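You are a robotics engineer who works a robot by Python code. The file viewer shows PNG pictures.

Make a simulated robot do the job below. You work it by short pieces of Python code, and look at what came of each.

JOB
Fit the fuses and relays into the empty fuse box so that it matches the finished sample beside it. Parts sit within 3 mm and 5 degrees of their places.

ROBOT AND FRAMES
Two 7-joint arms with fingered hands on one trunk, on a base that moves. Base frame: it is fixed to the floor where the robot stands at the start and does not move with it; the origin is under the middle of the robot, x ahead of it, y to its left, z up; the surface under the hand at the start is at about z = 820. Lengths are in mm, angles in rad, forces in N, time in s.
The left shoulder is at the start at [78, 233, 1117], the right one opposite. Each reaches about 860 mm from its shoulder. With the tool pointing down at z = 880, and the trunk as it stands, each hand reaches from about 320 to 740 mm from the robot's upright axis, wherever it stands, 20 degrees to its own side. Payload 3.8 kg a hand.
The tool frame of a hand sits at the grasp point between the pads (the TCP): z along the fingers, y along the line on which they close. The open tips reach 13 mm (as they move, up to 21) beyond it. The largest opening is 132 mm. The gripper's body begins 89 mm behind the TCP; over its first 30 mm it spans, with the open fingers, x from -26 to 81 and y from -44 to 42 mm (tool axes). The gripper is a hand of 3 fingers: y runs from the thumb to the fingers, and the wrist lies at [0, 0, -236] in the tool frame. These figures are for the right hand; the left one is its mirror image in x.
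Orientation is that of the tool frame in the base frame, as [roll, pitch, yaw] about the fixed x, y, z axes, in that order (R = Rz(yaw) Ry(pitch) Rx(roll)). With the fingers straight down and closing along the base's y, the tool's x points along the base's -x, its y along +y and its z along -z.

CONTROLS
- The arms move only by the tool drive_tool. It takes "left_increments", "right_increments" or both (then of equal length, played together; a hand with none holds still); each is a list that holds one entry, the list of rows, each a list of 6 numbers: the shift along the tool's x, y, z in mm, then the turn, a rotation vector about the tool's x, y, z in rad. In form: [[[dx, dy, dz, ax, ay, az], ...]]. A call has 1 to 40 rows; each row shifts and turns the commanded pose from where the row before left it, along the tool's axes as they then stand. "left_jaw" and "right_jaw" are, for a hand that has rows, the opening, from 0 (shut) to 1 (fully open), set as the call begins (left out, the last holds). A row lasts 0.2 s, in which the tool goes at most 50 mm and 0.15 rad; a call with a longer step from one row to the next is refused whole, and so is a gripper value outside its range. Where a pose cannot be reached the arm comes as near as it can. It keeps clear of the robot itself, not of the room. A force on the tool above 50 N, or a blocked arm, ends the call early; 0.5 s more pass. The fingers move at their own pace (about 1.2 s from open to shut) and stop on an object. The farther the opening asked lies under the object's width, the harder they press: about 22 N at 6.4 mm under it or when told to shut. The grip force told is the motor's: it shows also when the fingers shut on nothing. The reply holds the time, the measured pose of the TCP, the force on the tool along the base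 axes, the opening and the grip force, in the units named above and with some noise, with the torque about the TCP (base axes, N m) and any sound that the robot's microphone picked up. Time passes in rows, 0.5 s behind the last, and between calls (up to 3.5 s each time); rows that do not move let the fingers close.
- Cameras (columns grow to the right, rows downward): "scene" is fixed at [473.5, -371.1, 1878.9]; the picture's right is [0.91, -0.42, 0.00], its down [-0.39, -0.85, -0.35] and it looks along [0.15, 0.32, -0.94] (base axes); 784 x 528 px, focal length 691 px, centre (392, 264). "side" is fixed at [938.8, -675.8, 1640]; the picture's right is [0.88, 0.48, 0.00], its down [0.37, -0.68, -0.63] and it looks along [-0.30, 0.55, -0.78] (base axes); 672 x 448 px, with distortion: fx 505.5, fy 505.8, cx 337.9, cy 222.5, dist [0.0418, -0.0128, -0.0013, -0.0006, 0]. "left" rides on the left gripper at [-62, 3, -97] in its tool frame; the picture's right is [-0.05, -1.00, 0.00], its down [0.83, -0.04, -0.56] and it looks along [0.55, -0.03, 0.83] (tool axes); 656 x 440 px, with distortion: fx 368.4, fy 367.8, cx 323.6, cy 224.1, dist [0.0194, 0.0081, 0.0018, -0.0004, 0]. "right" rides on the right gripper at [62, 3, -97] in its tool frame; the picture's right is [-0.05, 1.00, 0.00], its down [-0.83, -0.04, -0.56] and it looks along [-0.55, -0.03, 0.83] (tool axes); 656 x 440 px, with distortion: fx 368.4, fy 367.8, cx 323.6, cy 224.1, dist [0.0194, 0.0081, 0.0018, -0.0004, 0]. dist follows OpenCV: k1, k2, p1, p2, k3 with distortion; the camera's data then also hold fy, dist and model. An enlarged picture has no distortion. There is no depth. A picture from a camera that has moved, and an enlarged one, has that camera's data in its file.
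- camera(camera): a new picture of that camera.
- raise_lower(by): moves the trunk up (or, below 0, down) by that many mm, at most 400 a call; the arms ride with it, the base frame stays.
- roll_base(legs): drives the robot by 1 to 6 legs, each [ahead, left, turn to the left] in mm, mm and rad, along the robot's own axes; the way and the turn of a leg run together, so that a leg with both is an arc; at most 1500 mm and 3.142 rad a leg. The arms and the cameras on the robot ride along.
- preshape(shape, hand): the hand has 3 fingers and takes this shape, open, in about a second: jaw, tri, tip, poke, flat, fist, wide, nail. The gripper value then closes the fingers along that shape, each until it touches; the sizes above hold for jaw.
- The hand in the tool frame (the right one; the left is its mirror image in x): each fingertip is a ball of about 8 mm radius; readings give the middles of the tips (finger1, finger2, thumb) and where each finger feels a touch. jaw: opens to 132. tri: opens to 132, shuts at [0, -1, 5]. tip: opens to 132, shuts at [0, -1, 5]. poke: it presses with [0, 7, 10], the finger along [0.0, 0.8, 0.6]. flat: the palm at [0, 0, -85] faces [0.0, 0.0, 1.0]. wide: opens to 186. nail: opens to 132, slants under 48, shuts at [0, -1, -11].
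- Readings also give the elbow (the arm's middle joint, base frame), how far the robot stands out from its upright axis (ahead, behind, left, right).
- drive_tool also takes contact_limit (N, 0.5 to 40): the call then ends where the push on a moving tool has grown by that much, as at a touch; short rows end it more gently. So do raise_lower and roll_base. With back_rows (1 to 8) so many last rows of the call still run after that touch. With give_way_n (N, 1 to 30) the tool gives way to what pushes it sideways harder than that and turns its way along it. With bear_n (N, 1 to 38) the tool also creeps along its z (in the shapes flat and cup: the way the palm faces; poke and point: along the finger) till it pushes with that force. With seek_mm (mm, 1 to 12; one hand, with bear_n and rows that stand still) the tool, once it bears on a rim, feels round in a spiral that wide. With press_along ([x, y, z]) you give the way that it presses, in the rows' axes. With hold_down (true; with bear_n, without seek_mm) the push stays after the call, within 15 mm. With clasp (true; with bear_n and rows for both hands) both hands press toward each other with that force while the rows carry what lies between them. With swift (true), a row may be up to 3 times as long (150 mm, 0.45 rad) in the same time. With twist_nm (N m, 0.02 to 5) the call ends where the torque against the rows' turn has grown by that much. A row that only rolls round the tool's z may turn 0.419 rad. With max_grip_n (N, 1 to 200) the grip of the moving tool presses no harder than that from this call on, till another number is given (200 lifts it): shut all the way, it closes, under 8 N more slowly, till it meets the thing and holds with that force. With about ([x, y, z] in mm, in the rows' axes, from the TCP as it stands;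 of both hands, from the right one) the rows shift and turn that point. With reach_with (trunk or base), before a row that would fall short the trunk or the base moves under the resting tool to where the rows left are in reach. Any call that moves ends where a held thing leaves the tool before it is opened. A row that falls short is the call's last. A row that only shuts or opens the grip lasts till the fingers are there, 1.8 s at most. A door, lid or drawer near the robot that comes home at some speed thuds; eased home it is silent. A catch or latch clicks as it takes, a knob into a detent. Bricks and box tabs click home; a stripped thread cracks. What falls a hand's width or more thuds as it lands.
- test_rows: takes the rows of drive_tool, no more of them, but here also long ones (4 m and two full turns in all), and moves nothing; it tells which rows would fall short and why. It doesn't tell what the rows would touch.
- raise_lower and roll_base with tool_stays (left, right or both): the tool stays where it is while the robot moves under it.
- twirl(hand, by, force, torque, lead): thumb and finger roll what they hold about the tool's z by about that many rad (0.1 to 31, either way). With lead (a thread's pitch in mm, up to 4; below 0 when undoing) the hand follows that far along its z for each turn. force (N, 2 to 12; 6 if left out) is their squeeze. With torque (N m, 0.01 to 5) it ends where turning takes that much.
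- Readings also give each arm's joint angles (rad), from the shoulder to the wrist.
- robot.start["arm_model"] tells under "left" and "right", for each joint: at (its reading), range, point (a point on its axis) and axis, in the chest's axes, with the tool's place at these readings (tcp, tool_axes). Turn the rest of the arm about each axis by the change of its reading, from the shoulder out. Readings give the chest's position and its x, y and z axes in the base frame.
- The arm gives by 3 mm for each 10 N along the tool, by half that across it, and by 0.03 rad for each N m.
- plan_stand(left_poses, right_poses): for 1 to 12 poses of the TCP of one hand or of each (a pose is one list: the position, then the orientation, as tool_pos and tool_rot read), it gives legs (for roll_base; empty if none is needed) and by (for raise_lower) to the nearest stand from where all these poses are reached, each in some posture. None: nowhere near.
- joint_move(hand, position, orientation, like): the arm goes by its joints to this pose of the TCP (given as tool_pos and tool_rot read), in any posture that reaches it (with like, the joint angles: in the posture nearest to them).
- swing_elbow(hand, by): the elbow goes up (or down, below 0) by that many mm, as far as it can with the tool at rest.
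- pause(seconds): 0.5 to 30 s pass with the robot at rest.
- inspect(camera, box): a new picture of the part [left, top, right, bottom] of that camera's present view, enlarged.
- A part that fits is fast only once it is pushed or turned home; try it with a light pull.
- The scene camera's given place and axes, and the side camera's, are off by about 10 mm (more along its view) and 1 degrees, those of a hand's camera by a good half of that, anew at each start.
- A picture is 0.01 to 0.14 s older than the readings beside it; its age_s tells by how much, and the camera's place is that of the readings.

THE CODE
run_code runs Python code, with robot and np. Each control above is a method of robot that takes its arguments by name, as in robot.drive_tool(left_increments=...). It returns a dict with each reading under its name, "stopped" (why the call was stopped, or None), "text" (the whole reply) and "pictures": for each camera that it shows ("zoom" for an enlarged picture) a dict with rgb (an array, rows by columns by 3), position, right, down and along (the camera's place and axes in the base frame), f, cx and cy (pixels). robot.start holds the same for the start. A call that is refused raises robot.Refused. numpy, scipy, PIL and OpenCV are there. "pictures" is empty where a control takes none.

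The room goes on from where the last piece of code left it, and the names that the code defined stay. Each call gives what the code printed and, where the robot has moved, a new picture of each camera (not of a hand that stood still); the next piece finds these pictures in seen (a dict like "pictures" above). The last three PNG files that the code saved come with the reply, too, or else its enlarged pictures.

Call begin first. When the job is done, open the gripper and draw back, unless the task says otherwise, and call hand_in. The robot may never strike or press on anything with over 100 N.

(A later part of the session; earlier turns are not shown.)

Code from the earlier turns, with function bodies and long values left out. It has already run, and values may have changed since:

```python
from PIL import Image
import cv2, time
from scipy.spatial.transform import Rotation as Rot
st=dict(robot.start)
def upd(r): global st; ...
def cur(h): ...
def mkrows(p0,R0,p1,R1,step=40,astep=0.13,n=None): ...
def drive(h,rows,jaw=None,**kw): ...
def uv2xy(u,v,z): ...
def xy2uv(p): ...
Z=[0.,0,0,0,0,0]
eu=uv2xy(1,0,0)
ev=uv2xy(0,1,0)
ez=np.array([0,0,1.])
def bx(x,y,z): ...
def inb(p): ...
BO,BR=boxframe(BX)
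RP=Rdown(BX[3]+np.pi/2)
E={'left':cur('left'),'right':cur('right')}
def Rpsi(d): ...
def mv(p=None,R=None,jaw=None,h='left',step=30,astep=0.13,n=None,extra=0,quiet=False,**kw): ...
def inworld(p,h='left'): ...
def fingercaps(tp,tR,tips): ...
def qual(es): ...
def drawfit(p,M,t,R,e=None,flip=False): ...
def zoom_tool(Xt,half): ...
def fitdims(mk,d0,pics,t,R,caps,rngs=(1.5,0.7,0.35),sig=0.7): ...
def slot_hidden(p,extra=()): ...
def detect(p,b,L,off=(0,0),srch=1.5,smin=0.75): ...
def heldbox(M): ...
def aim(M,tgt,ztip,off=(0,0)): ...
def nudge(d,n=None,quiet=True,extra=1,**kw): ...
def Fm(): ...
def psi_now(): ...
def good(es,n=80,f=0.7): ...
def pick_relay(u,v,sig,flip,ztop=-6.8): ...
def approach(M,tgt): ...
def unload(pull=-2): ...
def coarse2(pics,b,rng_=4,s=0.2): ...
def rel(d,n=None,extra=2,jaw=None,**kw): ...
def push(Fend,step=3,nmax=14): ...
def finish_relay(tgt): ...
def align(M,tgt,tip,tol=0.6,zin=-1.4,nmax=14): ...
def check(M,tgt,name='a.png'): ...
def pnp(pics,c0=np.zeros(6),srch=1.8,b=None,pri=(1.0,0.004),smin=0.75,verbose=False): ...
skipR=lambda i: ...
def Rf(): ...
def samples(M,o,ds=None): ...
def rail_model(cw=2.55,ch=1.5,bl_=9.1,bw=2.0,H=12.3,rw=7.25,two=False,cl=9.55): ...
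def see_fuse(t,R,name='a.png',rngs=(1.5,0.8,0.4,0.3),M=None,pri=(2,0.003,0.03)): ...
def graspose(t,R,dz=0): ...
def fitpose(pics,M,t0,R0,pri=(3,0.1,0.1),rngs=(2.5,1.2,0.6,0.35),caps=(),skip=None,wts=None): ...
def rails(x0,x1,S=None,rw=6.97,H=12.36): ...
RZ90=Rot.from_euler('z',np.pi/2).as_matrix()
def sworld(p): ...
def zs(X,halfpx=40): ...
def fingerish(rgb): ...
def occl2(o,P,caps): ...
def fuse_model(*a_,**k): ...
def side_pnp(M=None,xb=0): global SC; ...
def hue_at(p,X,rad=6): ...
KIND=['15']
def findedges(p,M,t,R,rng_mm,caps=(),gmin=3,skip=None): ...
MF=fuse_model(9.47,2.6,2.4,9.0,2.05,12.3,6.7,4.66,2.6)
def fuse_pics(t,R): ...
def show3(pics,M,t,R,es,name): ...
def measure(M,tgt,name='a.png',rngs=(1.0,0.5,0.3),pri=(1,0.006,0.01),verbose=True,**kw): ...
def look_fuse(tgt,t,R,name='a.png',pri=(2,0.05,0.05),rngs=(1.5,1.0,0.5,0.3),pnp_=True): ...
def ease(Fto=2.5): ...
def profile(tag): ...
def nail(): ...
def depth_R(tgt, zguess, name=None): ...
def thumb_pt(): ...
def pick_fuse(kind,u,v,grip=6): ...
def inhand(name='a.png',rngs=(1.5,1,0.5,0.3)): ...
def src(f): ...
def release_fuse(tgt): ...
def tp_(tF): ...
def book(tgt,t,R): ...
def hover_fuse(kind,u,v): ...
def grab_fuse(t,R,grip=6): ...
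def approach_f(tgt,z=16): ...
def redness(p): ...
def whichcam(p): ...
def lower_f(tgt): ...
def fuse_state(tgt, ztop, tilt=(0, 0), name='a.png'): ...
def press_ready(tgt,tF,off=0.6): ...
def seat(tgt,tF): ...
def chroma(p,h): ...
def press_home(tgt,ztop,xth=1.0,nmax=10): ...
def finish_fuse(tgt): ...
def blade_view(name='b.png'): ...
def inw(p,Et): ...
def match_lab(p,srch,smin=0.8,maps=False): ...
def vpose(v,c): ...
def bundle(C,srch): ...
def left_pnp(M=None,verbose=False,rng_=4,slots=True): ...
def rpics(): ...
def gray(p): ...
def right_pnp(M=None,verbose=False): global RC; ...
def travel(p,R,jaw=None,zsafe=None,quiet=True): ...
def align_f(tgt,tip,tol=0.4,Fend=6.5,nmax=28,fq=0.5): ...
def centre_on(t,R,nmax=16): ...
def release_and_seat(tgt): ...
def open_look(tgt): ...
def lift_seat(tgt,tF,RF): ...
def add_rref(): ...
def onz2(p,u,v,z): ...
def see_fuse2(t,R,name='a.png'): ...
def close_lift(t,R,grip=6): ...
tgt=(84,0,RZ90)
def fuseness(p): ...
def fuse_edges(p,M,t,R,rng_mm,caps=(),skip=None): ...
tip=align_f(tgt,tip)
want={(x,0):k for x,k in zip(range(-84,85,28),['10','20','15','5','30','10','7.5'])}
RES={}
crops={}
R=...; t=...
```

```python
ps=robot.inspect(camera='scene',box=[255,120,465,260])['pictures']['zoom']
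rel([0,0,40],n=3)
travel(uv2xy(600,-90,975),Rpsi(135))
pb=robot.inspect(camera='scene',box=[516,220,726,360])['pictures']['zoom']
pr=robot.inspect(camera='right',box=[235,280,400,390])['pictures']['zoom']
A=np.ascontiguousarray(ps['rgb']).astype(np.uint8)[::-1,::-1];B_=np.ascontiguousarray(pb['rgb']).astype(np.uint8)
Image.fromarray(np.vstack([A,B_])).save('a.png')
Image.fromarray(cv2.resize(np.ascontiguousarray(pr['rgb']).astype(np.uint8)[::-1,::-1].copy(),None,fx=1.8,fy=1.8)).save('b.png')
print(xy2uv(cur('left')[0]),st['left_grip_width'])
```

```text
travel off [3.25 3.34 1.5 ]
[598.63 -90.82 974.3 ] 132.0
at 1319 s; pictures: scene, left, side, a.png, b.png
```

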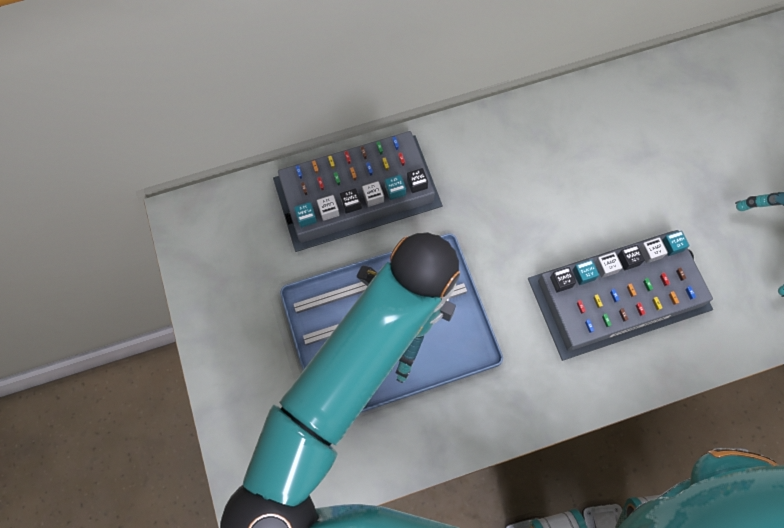

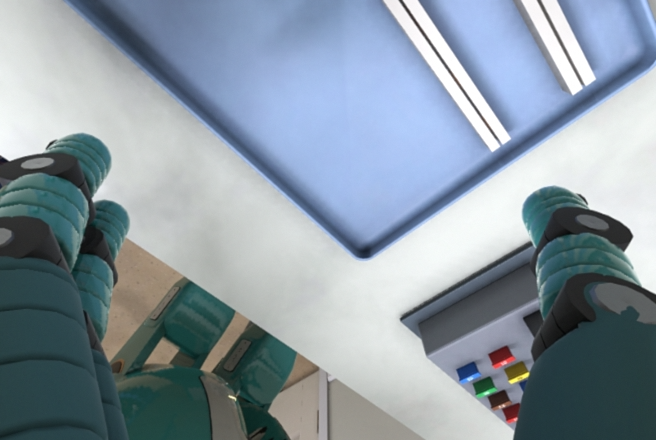

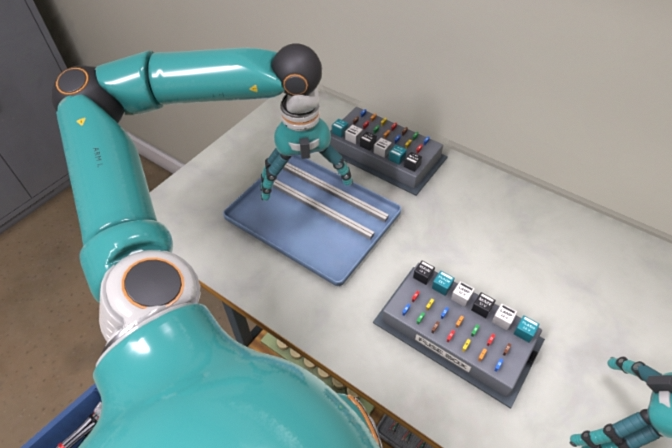

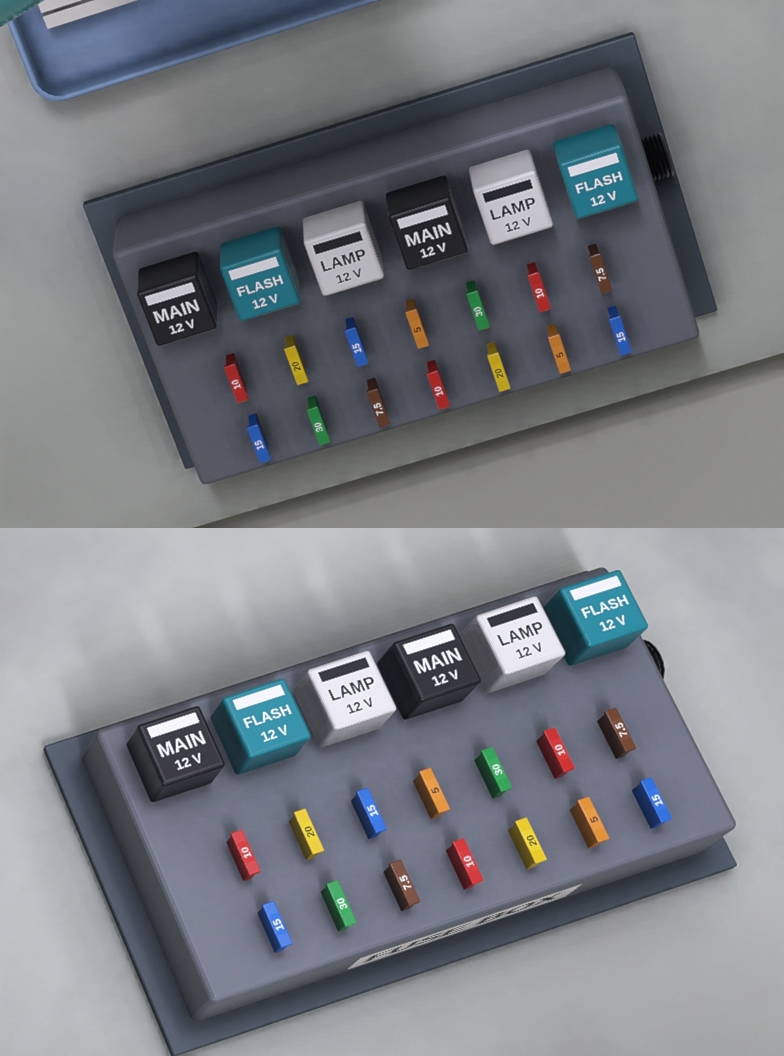

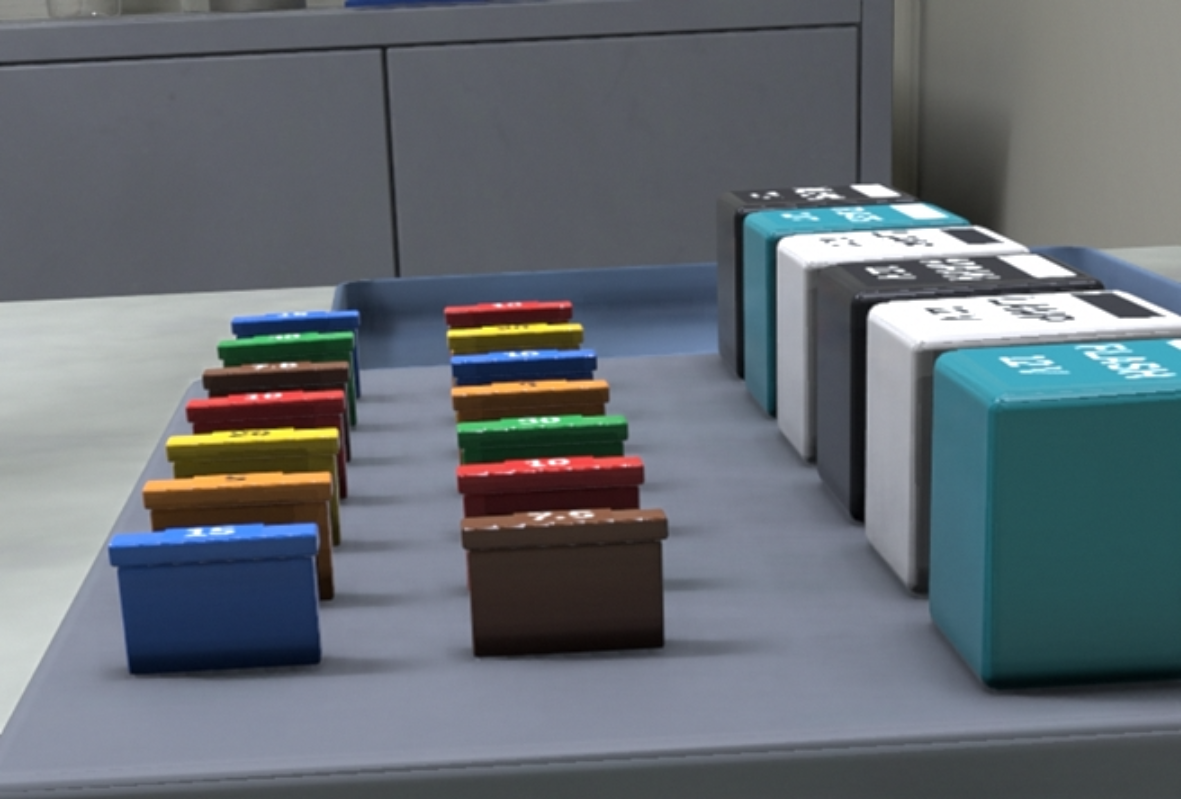

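```python
E['right']=cur('right');p0,R0=E['right'];p1=p0+ez*85-ev*60+eu*20
rows=mkrows(p0,R0,p1,R0,15);tx=robot.test_rows(right_increments=[rows])['text'];print(tx[:300])
if 'short' not in tx: r=mv(p1,R0,h='right',step=15,extra=2,jaw=1.0)
r=upd(robot.pause(seconds=3));print(r.get('heard'),st['left_grip_width'],st['right_grip_width'],st['left_ft_force'],st['right_ft_force'])
p=robot.inspect(camera='side',box=[360,250,570,410])['pictures']['zoom']
Image.fromarray(np.ascontiguousarray(p['rgb']).astype(np.uint8)).save('a.png')
```

```text
every row is in reach
right fingertips at the last pose, as now bent (base frame): [[1160.0, -388.0, 949.0], [1140.0, -386.0, 961.0], [1168.0, -239.0, 956.0]]
right uvz [1188.96 -179.46  960.9 ] d [ 0.42  1.88 -0.4 ] [-0. -0. -1.] F [-0.6, 0.1, 0.6] w 132.0 g 0.0 q7 0.372 
None 132.0 132.0 [0.9, 0.2, 0.1] [-1.0, -0.7, 0.8]
at 1325 s; pictures: scene, right, side, a.png
```

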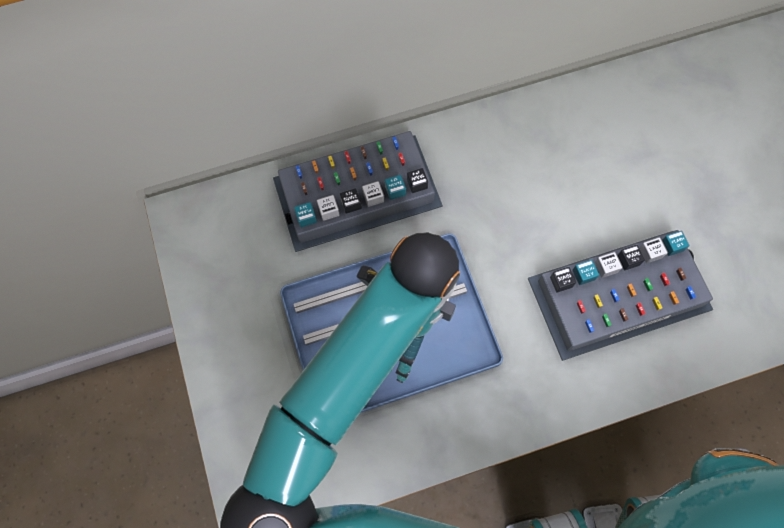

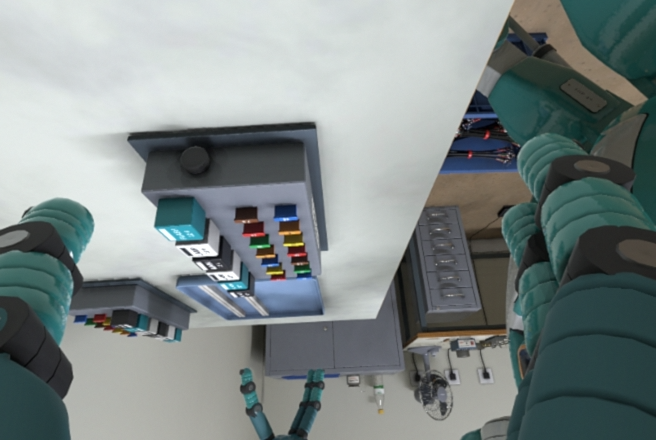

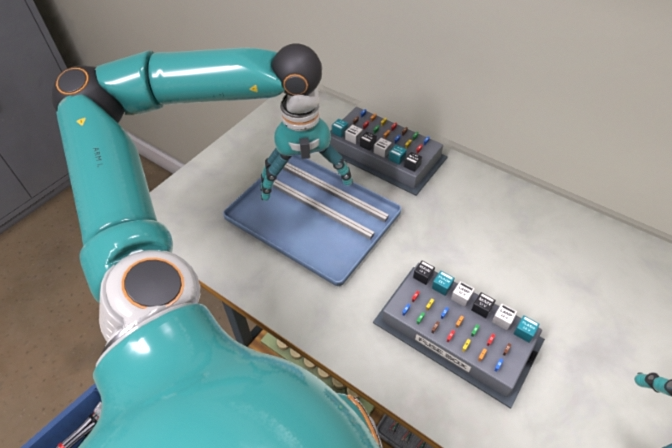

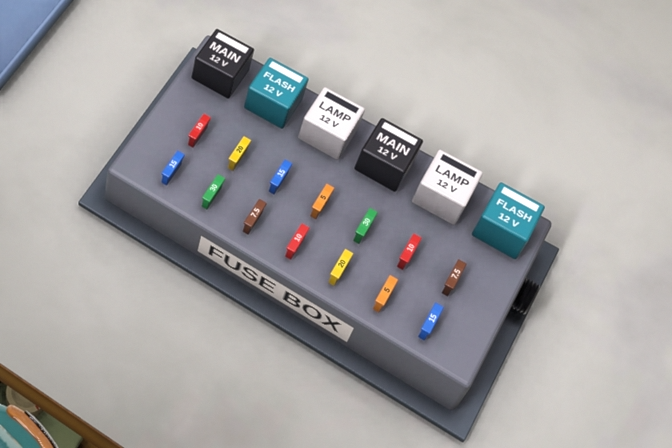

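Request:
hand_in()

```text
Handed in.
```

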